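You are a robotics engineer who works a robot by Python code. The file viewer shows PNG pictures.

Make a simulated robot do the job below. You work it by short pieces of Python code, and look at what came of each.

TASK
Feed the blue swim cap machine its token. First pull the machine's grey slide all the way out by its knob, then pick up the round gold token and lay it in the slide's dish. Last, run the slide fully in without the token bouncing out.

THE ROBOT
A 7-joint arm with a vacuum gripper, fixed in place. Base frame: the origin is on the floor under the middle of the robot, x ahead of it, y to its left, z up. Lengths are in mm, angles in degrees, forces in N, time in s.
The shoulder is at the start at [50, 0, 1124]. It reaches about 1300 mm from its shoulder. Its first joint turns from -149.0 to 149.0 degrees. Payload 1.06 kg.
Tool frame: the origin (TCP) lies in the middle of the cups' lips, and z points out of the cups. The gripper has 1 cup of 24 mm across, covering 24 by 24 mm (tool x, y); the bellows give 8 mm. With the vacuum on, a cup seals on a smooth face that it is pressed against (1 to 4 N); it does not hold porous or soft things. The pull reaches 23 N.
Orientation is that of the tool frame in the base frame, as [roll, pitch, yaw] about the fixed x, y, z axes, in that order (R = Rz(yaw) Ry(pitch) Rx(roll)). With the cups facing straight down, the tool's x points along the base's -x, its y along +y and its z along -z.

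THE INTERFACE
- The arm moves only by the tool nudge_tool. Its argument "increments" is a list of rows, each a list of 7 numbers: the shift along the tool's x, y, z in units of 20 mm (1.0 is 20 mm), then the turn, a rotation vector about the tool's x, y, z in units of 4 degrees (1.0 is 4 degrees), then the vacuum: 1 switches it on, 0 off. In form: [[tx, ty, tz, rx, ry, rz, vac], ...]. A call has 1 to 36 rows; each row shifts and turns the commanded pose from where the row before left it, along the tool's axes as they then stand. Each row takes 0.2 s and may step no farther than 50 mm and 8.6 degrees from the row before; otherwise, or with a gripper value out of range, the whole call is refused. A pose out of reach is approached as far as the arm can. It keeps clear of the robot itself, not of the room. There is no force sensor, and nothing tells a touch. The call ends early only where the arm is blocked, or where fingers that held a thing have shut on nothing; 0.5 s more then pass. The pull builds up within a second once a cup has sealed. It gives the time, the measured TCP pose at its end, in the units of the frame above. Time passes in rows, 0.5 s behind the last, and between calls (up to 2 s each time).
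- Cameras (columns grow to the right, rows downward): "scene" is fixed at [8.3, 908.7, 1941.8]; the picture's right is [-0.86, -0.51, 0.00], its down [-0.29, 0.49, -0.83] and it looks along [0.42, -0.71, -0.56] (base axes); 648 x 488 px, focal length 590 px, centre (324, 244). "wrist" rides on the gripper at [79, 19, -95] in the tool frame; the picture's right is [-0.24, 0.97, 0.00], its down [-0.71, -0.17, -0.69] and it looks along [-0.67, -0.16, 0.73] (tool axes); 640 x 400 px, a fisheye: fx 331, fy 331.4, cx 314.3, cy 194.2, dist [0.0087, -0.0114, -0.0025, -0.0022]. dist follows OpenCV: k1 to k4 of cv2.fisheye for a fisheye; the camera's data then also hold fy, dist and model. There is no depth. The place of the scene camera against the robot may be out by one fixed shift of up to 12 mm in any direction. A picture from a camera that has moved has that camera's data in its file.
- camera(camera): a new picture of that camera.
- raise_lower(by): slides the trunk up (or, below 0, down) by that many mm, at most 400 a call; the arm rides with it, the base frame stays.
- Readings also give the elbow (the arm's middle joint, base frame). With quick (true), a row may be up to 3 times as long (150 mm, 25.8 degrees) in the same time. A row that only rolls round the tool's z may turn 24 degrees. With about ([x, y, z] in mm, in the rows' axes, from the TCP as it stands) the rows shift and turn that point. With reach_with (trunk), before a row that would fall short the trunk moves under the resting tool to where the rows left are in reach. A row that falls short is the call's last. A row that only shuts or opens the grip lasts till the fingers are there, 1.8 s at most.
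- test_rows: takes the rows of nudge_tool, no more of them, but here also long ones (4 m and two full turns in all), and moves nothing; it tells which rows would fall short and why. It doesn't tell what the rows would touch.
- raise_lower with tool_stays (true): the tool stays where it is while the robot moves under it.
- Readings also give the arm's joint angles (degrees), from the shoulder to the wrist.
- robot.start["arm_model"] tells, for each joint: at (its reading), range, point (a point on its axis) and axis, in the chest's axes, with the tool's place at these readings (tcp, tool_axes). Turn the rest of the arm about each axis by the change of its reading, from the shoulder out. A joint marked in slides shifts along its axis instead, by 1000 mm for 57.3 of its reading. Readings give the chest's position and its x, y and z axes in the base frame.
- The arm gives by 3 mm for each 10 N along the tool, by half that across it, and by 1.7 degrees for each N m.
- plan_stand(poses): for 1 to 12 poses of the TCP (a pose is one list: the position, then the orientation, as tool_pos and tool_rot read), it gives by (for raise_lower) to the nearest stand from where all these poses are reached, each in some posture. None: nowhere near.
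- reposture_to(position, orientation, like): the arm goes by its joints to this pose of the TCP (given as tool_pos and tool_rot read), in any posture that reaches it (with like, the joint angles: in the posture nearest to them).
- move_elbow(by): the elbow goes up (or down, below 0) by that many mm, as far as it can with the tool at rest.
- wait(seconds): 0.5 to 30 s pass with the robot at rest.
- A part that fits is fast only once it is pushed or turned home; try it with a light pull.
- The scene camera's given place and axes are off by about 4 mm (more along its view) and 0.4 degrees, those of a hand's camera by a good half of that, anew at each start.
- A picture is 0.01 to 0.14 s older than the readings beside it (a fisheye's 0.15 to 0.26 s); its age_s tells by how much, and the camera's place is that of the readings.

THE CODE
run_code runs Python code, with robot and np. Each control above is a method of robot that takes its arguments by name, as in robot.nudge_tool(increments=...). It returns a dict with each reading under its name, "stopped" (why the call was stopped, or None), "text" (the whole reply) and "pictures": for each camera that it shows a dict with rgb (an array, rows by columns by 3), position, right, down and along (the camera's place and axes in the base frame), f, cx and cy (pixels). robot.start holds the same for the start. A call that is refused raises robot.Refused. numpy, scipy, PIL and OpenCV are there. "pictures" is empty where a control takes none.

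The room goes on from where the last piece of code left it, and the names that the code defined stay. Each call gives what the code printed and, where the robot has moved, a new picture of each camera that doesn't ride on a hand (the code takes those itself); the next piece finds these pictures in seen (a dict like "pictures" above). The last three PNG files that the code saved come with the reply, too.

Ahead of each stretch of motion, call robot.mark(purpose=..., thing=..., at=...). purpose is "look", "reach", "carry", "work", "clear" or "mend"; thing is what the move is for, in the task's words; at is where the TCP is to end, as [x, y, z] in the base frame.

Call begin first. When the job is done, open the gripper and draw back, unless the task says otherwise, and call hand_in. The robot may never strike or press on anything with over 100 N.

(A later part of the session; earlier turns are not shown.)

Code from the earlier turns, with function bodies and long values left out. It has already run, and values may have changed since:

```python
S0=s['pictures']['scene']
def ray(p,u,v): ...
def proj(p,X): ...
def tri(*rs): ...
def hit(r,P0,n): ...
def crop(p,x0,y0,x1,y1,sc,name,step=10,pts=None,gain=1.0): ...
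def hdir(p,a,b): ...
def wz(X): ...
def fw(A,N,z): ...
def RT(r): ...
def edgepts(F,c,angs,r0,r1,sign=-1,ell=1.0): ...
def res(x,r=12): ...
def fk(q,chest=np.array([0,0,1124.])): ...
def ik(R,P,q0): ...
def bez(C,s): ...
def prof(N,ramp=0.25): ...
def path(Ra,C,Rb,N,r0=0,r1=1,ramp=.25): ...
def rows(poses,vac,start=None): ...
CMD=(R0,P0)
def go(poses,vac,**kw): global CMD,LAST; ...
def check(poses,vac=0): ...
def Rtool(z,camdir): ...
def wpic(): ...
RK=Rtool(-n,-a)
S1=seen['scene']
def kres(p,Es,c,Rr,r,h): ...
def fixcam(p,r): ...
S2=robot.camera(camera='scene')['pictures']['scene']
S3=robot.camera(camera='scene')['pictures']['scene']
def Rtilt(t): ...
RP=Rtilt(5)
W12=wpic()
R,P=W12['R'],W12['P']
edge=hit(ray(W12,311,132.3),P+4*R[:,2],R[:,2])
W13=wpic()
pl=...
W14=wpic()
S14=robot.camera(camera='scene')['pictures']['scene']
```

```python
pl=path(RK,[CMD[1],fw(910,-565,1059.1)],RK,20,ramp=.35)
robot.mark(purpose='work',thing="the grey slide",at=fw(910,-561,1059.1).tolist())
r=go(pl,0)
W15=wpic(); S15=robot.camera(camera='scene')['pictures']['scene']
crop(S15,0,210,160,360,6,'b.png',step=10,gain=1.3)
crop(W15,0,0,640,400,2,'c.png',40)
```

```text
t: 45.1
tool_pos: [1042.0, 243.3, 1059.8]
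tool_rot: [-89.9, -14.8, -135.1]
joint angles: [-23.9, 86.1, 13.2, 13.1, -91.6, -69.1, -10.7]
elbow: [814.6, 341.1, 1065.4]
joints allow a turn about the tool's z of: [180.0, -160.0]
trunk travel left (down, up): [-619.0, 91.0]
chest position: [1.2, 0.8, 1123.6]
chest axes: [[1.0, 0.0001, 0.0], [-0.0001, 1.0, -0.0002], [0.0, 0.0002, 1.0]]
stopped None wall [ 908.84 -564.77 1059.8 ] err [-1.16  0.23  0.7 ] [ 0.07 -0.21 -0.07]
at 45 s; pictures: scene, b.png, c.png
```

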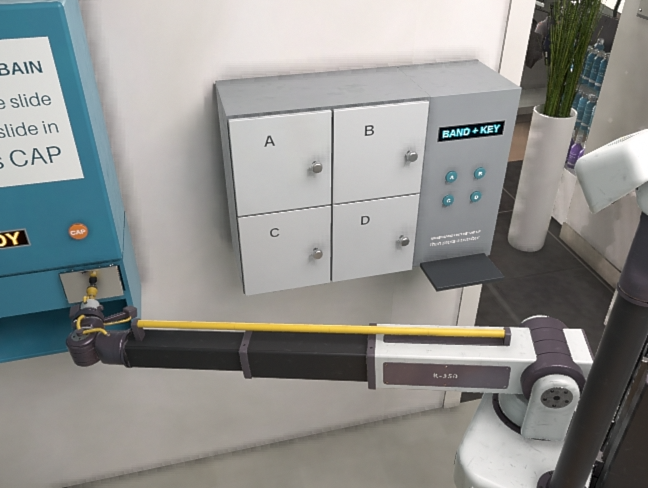

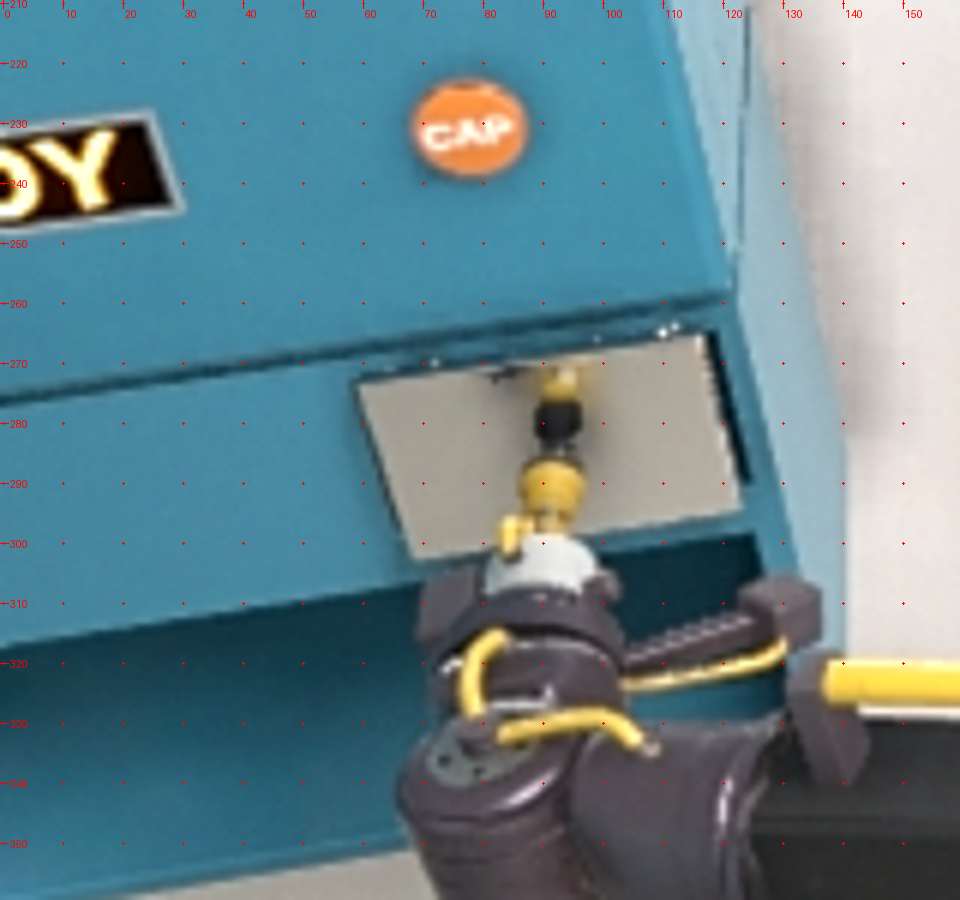

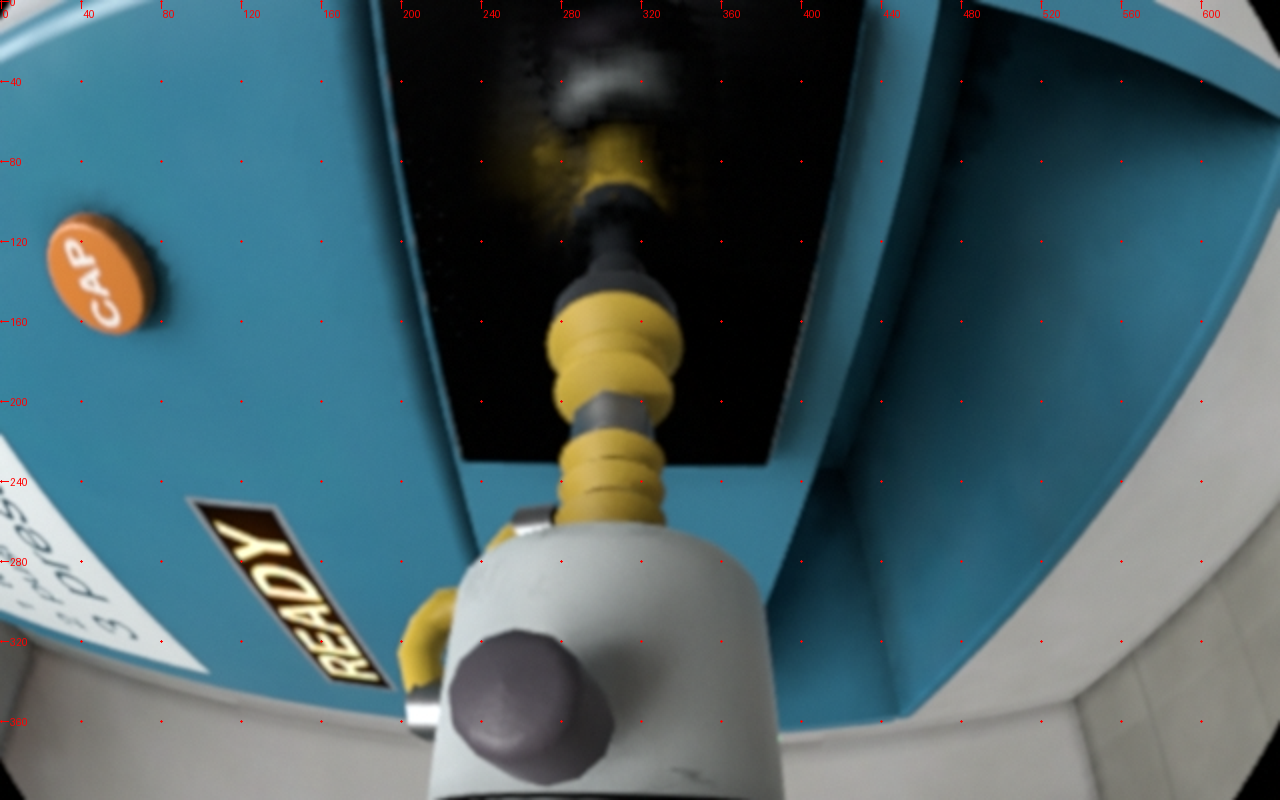

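```python
def plate_edge(p):
    I=p['rgb'].astype(float); F=(I[...,0]/255)**2.2; out=[]
    for u in list(range(70,77))+list(range(103,119)):
        v0=int(round(303-(u-68)*8.7/55)); col=F[v0-4:v0+3,u]; hi=col[:2].mean(); lo=col[-1]
        out.append(v0-4.5+((col-lo)/(hi-lo)).sum())
    return np.mean(out)
b=plate_edge(S0)
for k,p in dict(S1=S1,S2=S2,S3=S3,S15=S15).items(): print(k,(plate_edge(p)-b)/0.265,'mm out')
```

```text
S1 0.07929398591729621 mm out
S2 0.04546385354417924 mm out
S3 0.06892122001699873 mm out
S15 0.06721928613417748 mm out
at 45 s; pictures: none, as the robot has not moved
```

```python
pl=path(RK,[CMD[1],fw(910,-440,1059.1)],RK,7,ramp=.4)
robot.mark(purpose='clear',thing="the grey slide's knob",at=pl[-1][1].tolist())
r=go(pl,0)
W16=wpic(); S16=robot.camera(camera='scene')['pictures']['scene']
print((plate_edge(S16)-b)/0.265,'mm out')
crop(S16,0,210,160,380,6,'b.png',step=10,gain=1.3)
crop(W16,0,0,640,400,2,'c.png',40)
```

```text
t: 46.9
tool_pos: [953.5, 331.4, 1059.8]
tool_rot: [-90.0, -14.8, -135.1]
joint angles: [-31.4, 85.9, 12.1, 12.0, -91.0, -76.5, -10.6]
elbow: [730.2, 415.0, 1064.8]
joints allow a turn about the tool's z of: [180.0, -160.0]
trunk travel left (down, up): [-619.0, 91.0]
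chest position: [1.3, 0.8, 1123.6]
chest axes: [[1.0, 0.0, 0.0], [0.0, 1.0, -0.0002], [0.0, 0.0002, 1.0]]
stopped None wall [ 908.56 -439.89 1059.8 ] err [-1.44  0.11  0.7 ] [ 0.14 -0.14 -0.1 ]
-0.018414779201049107 mm out
at 47 s; pictures: scene, b.png, c.png
```

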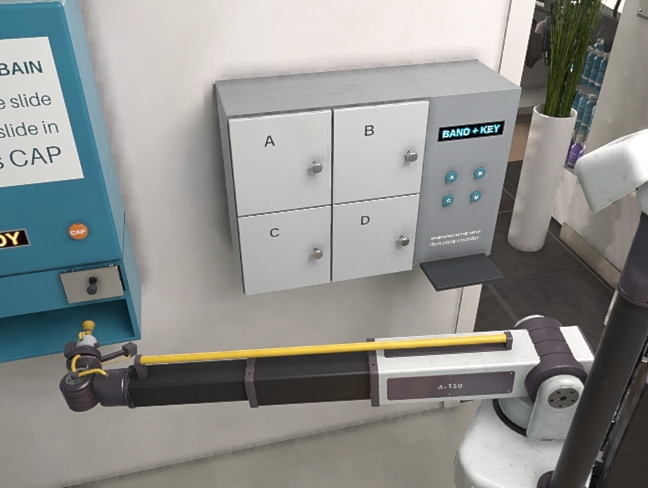

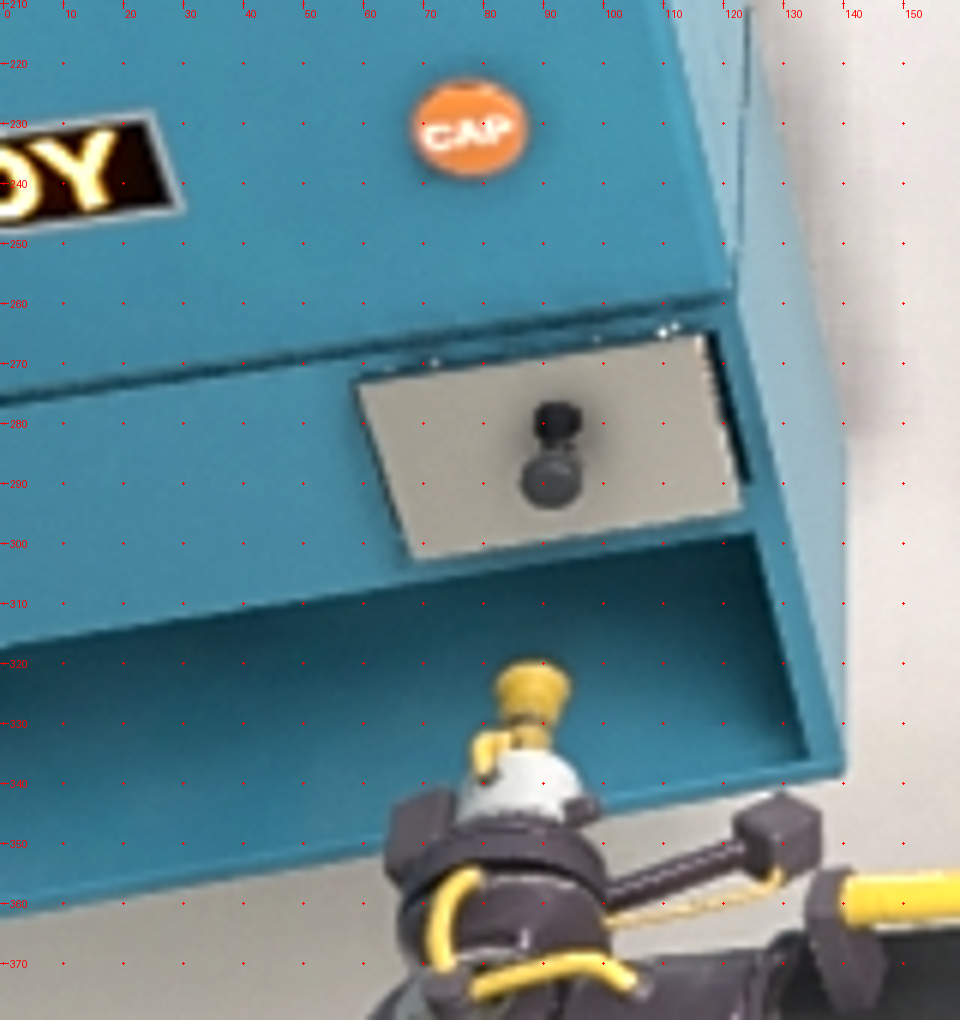

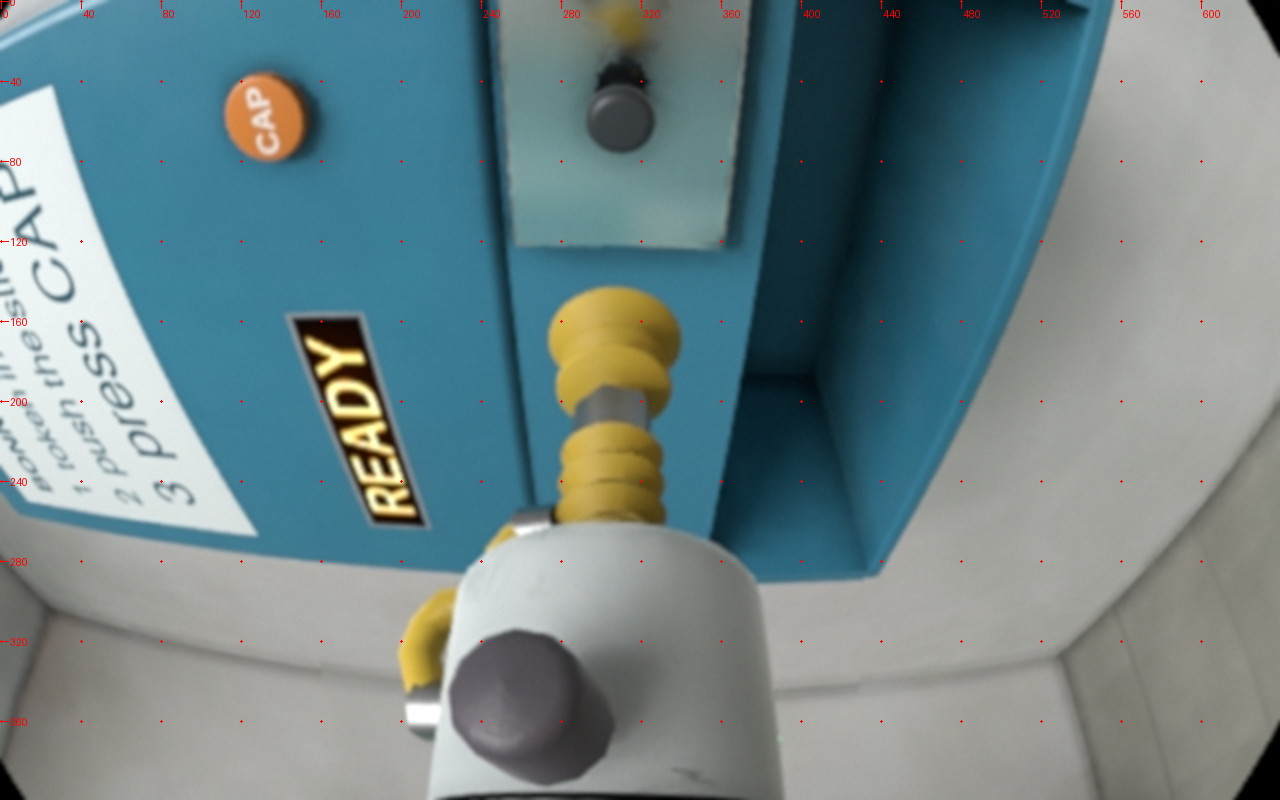

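Request:
hand_in()

```text
Handed in.
```

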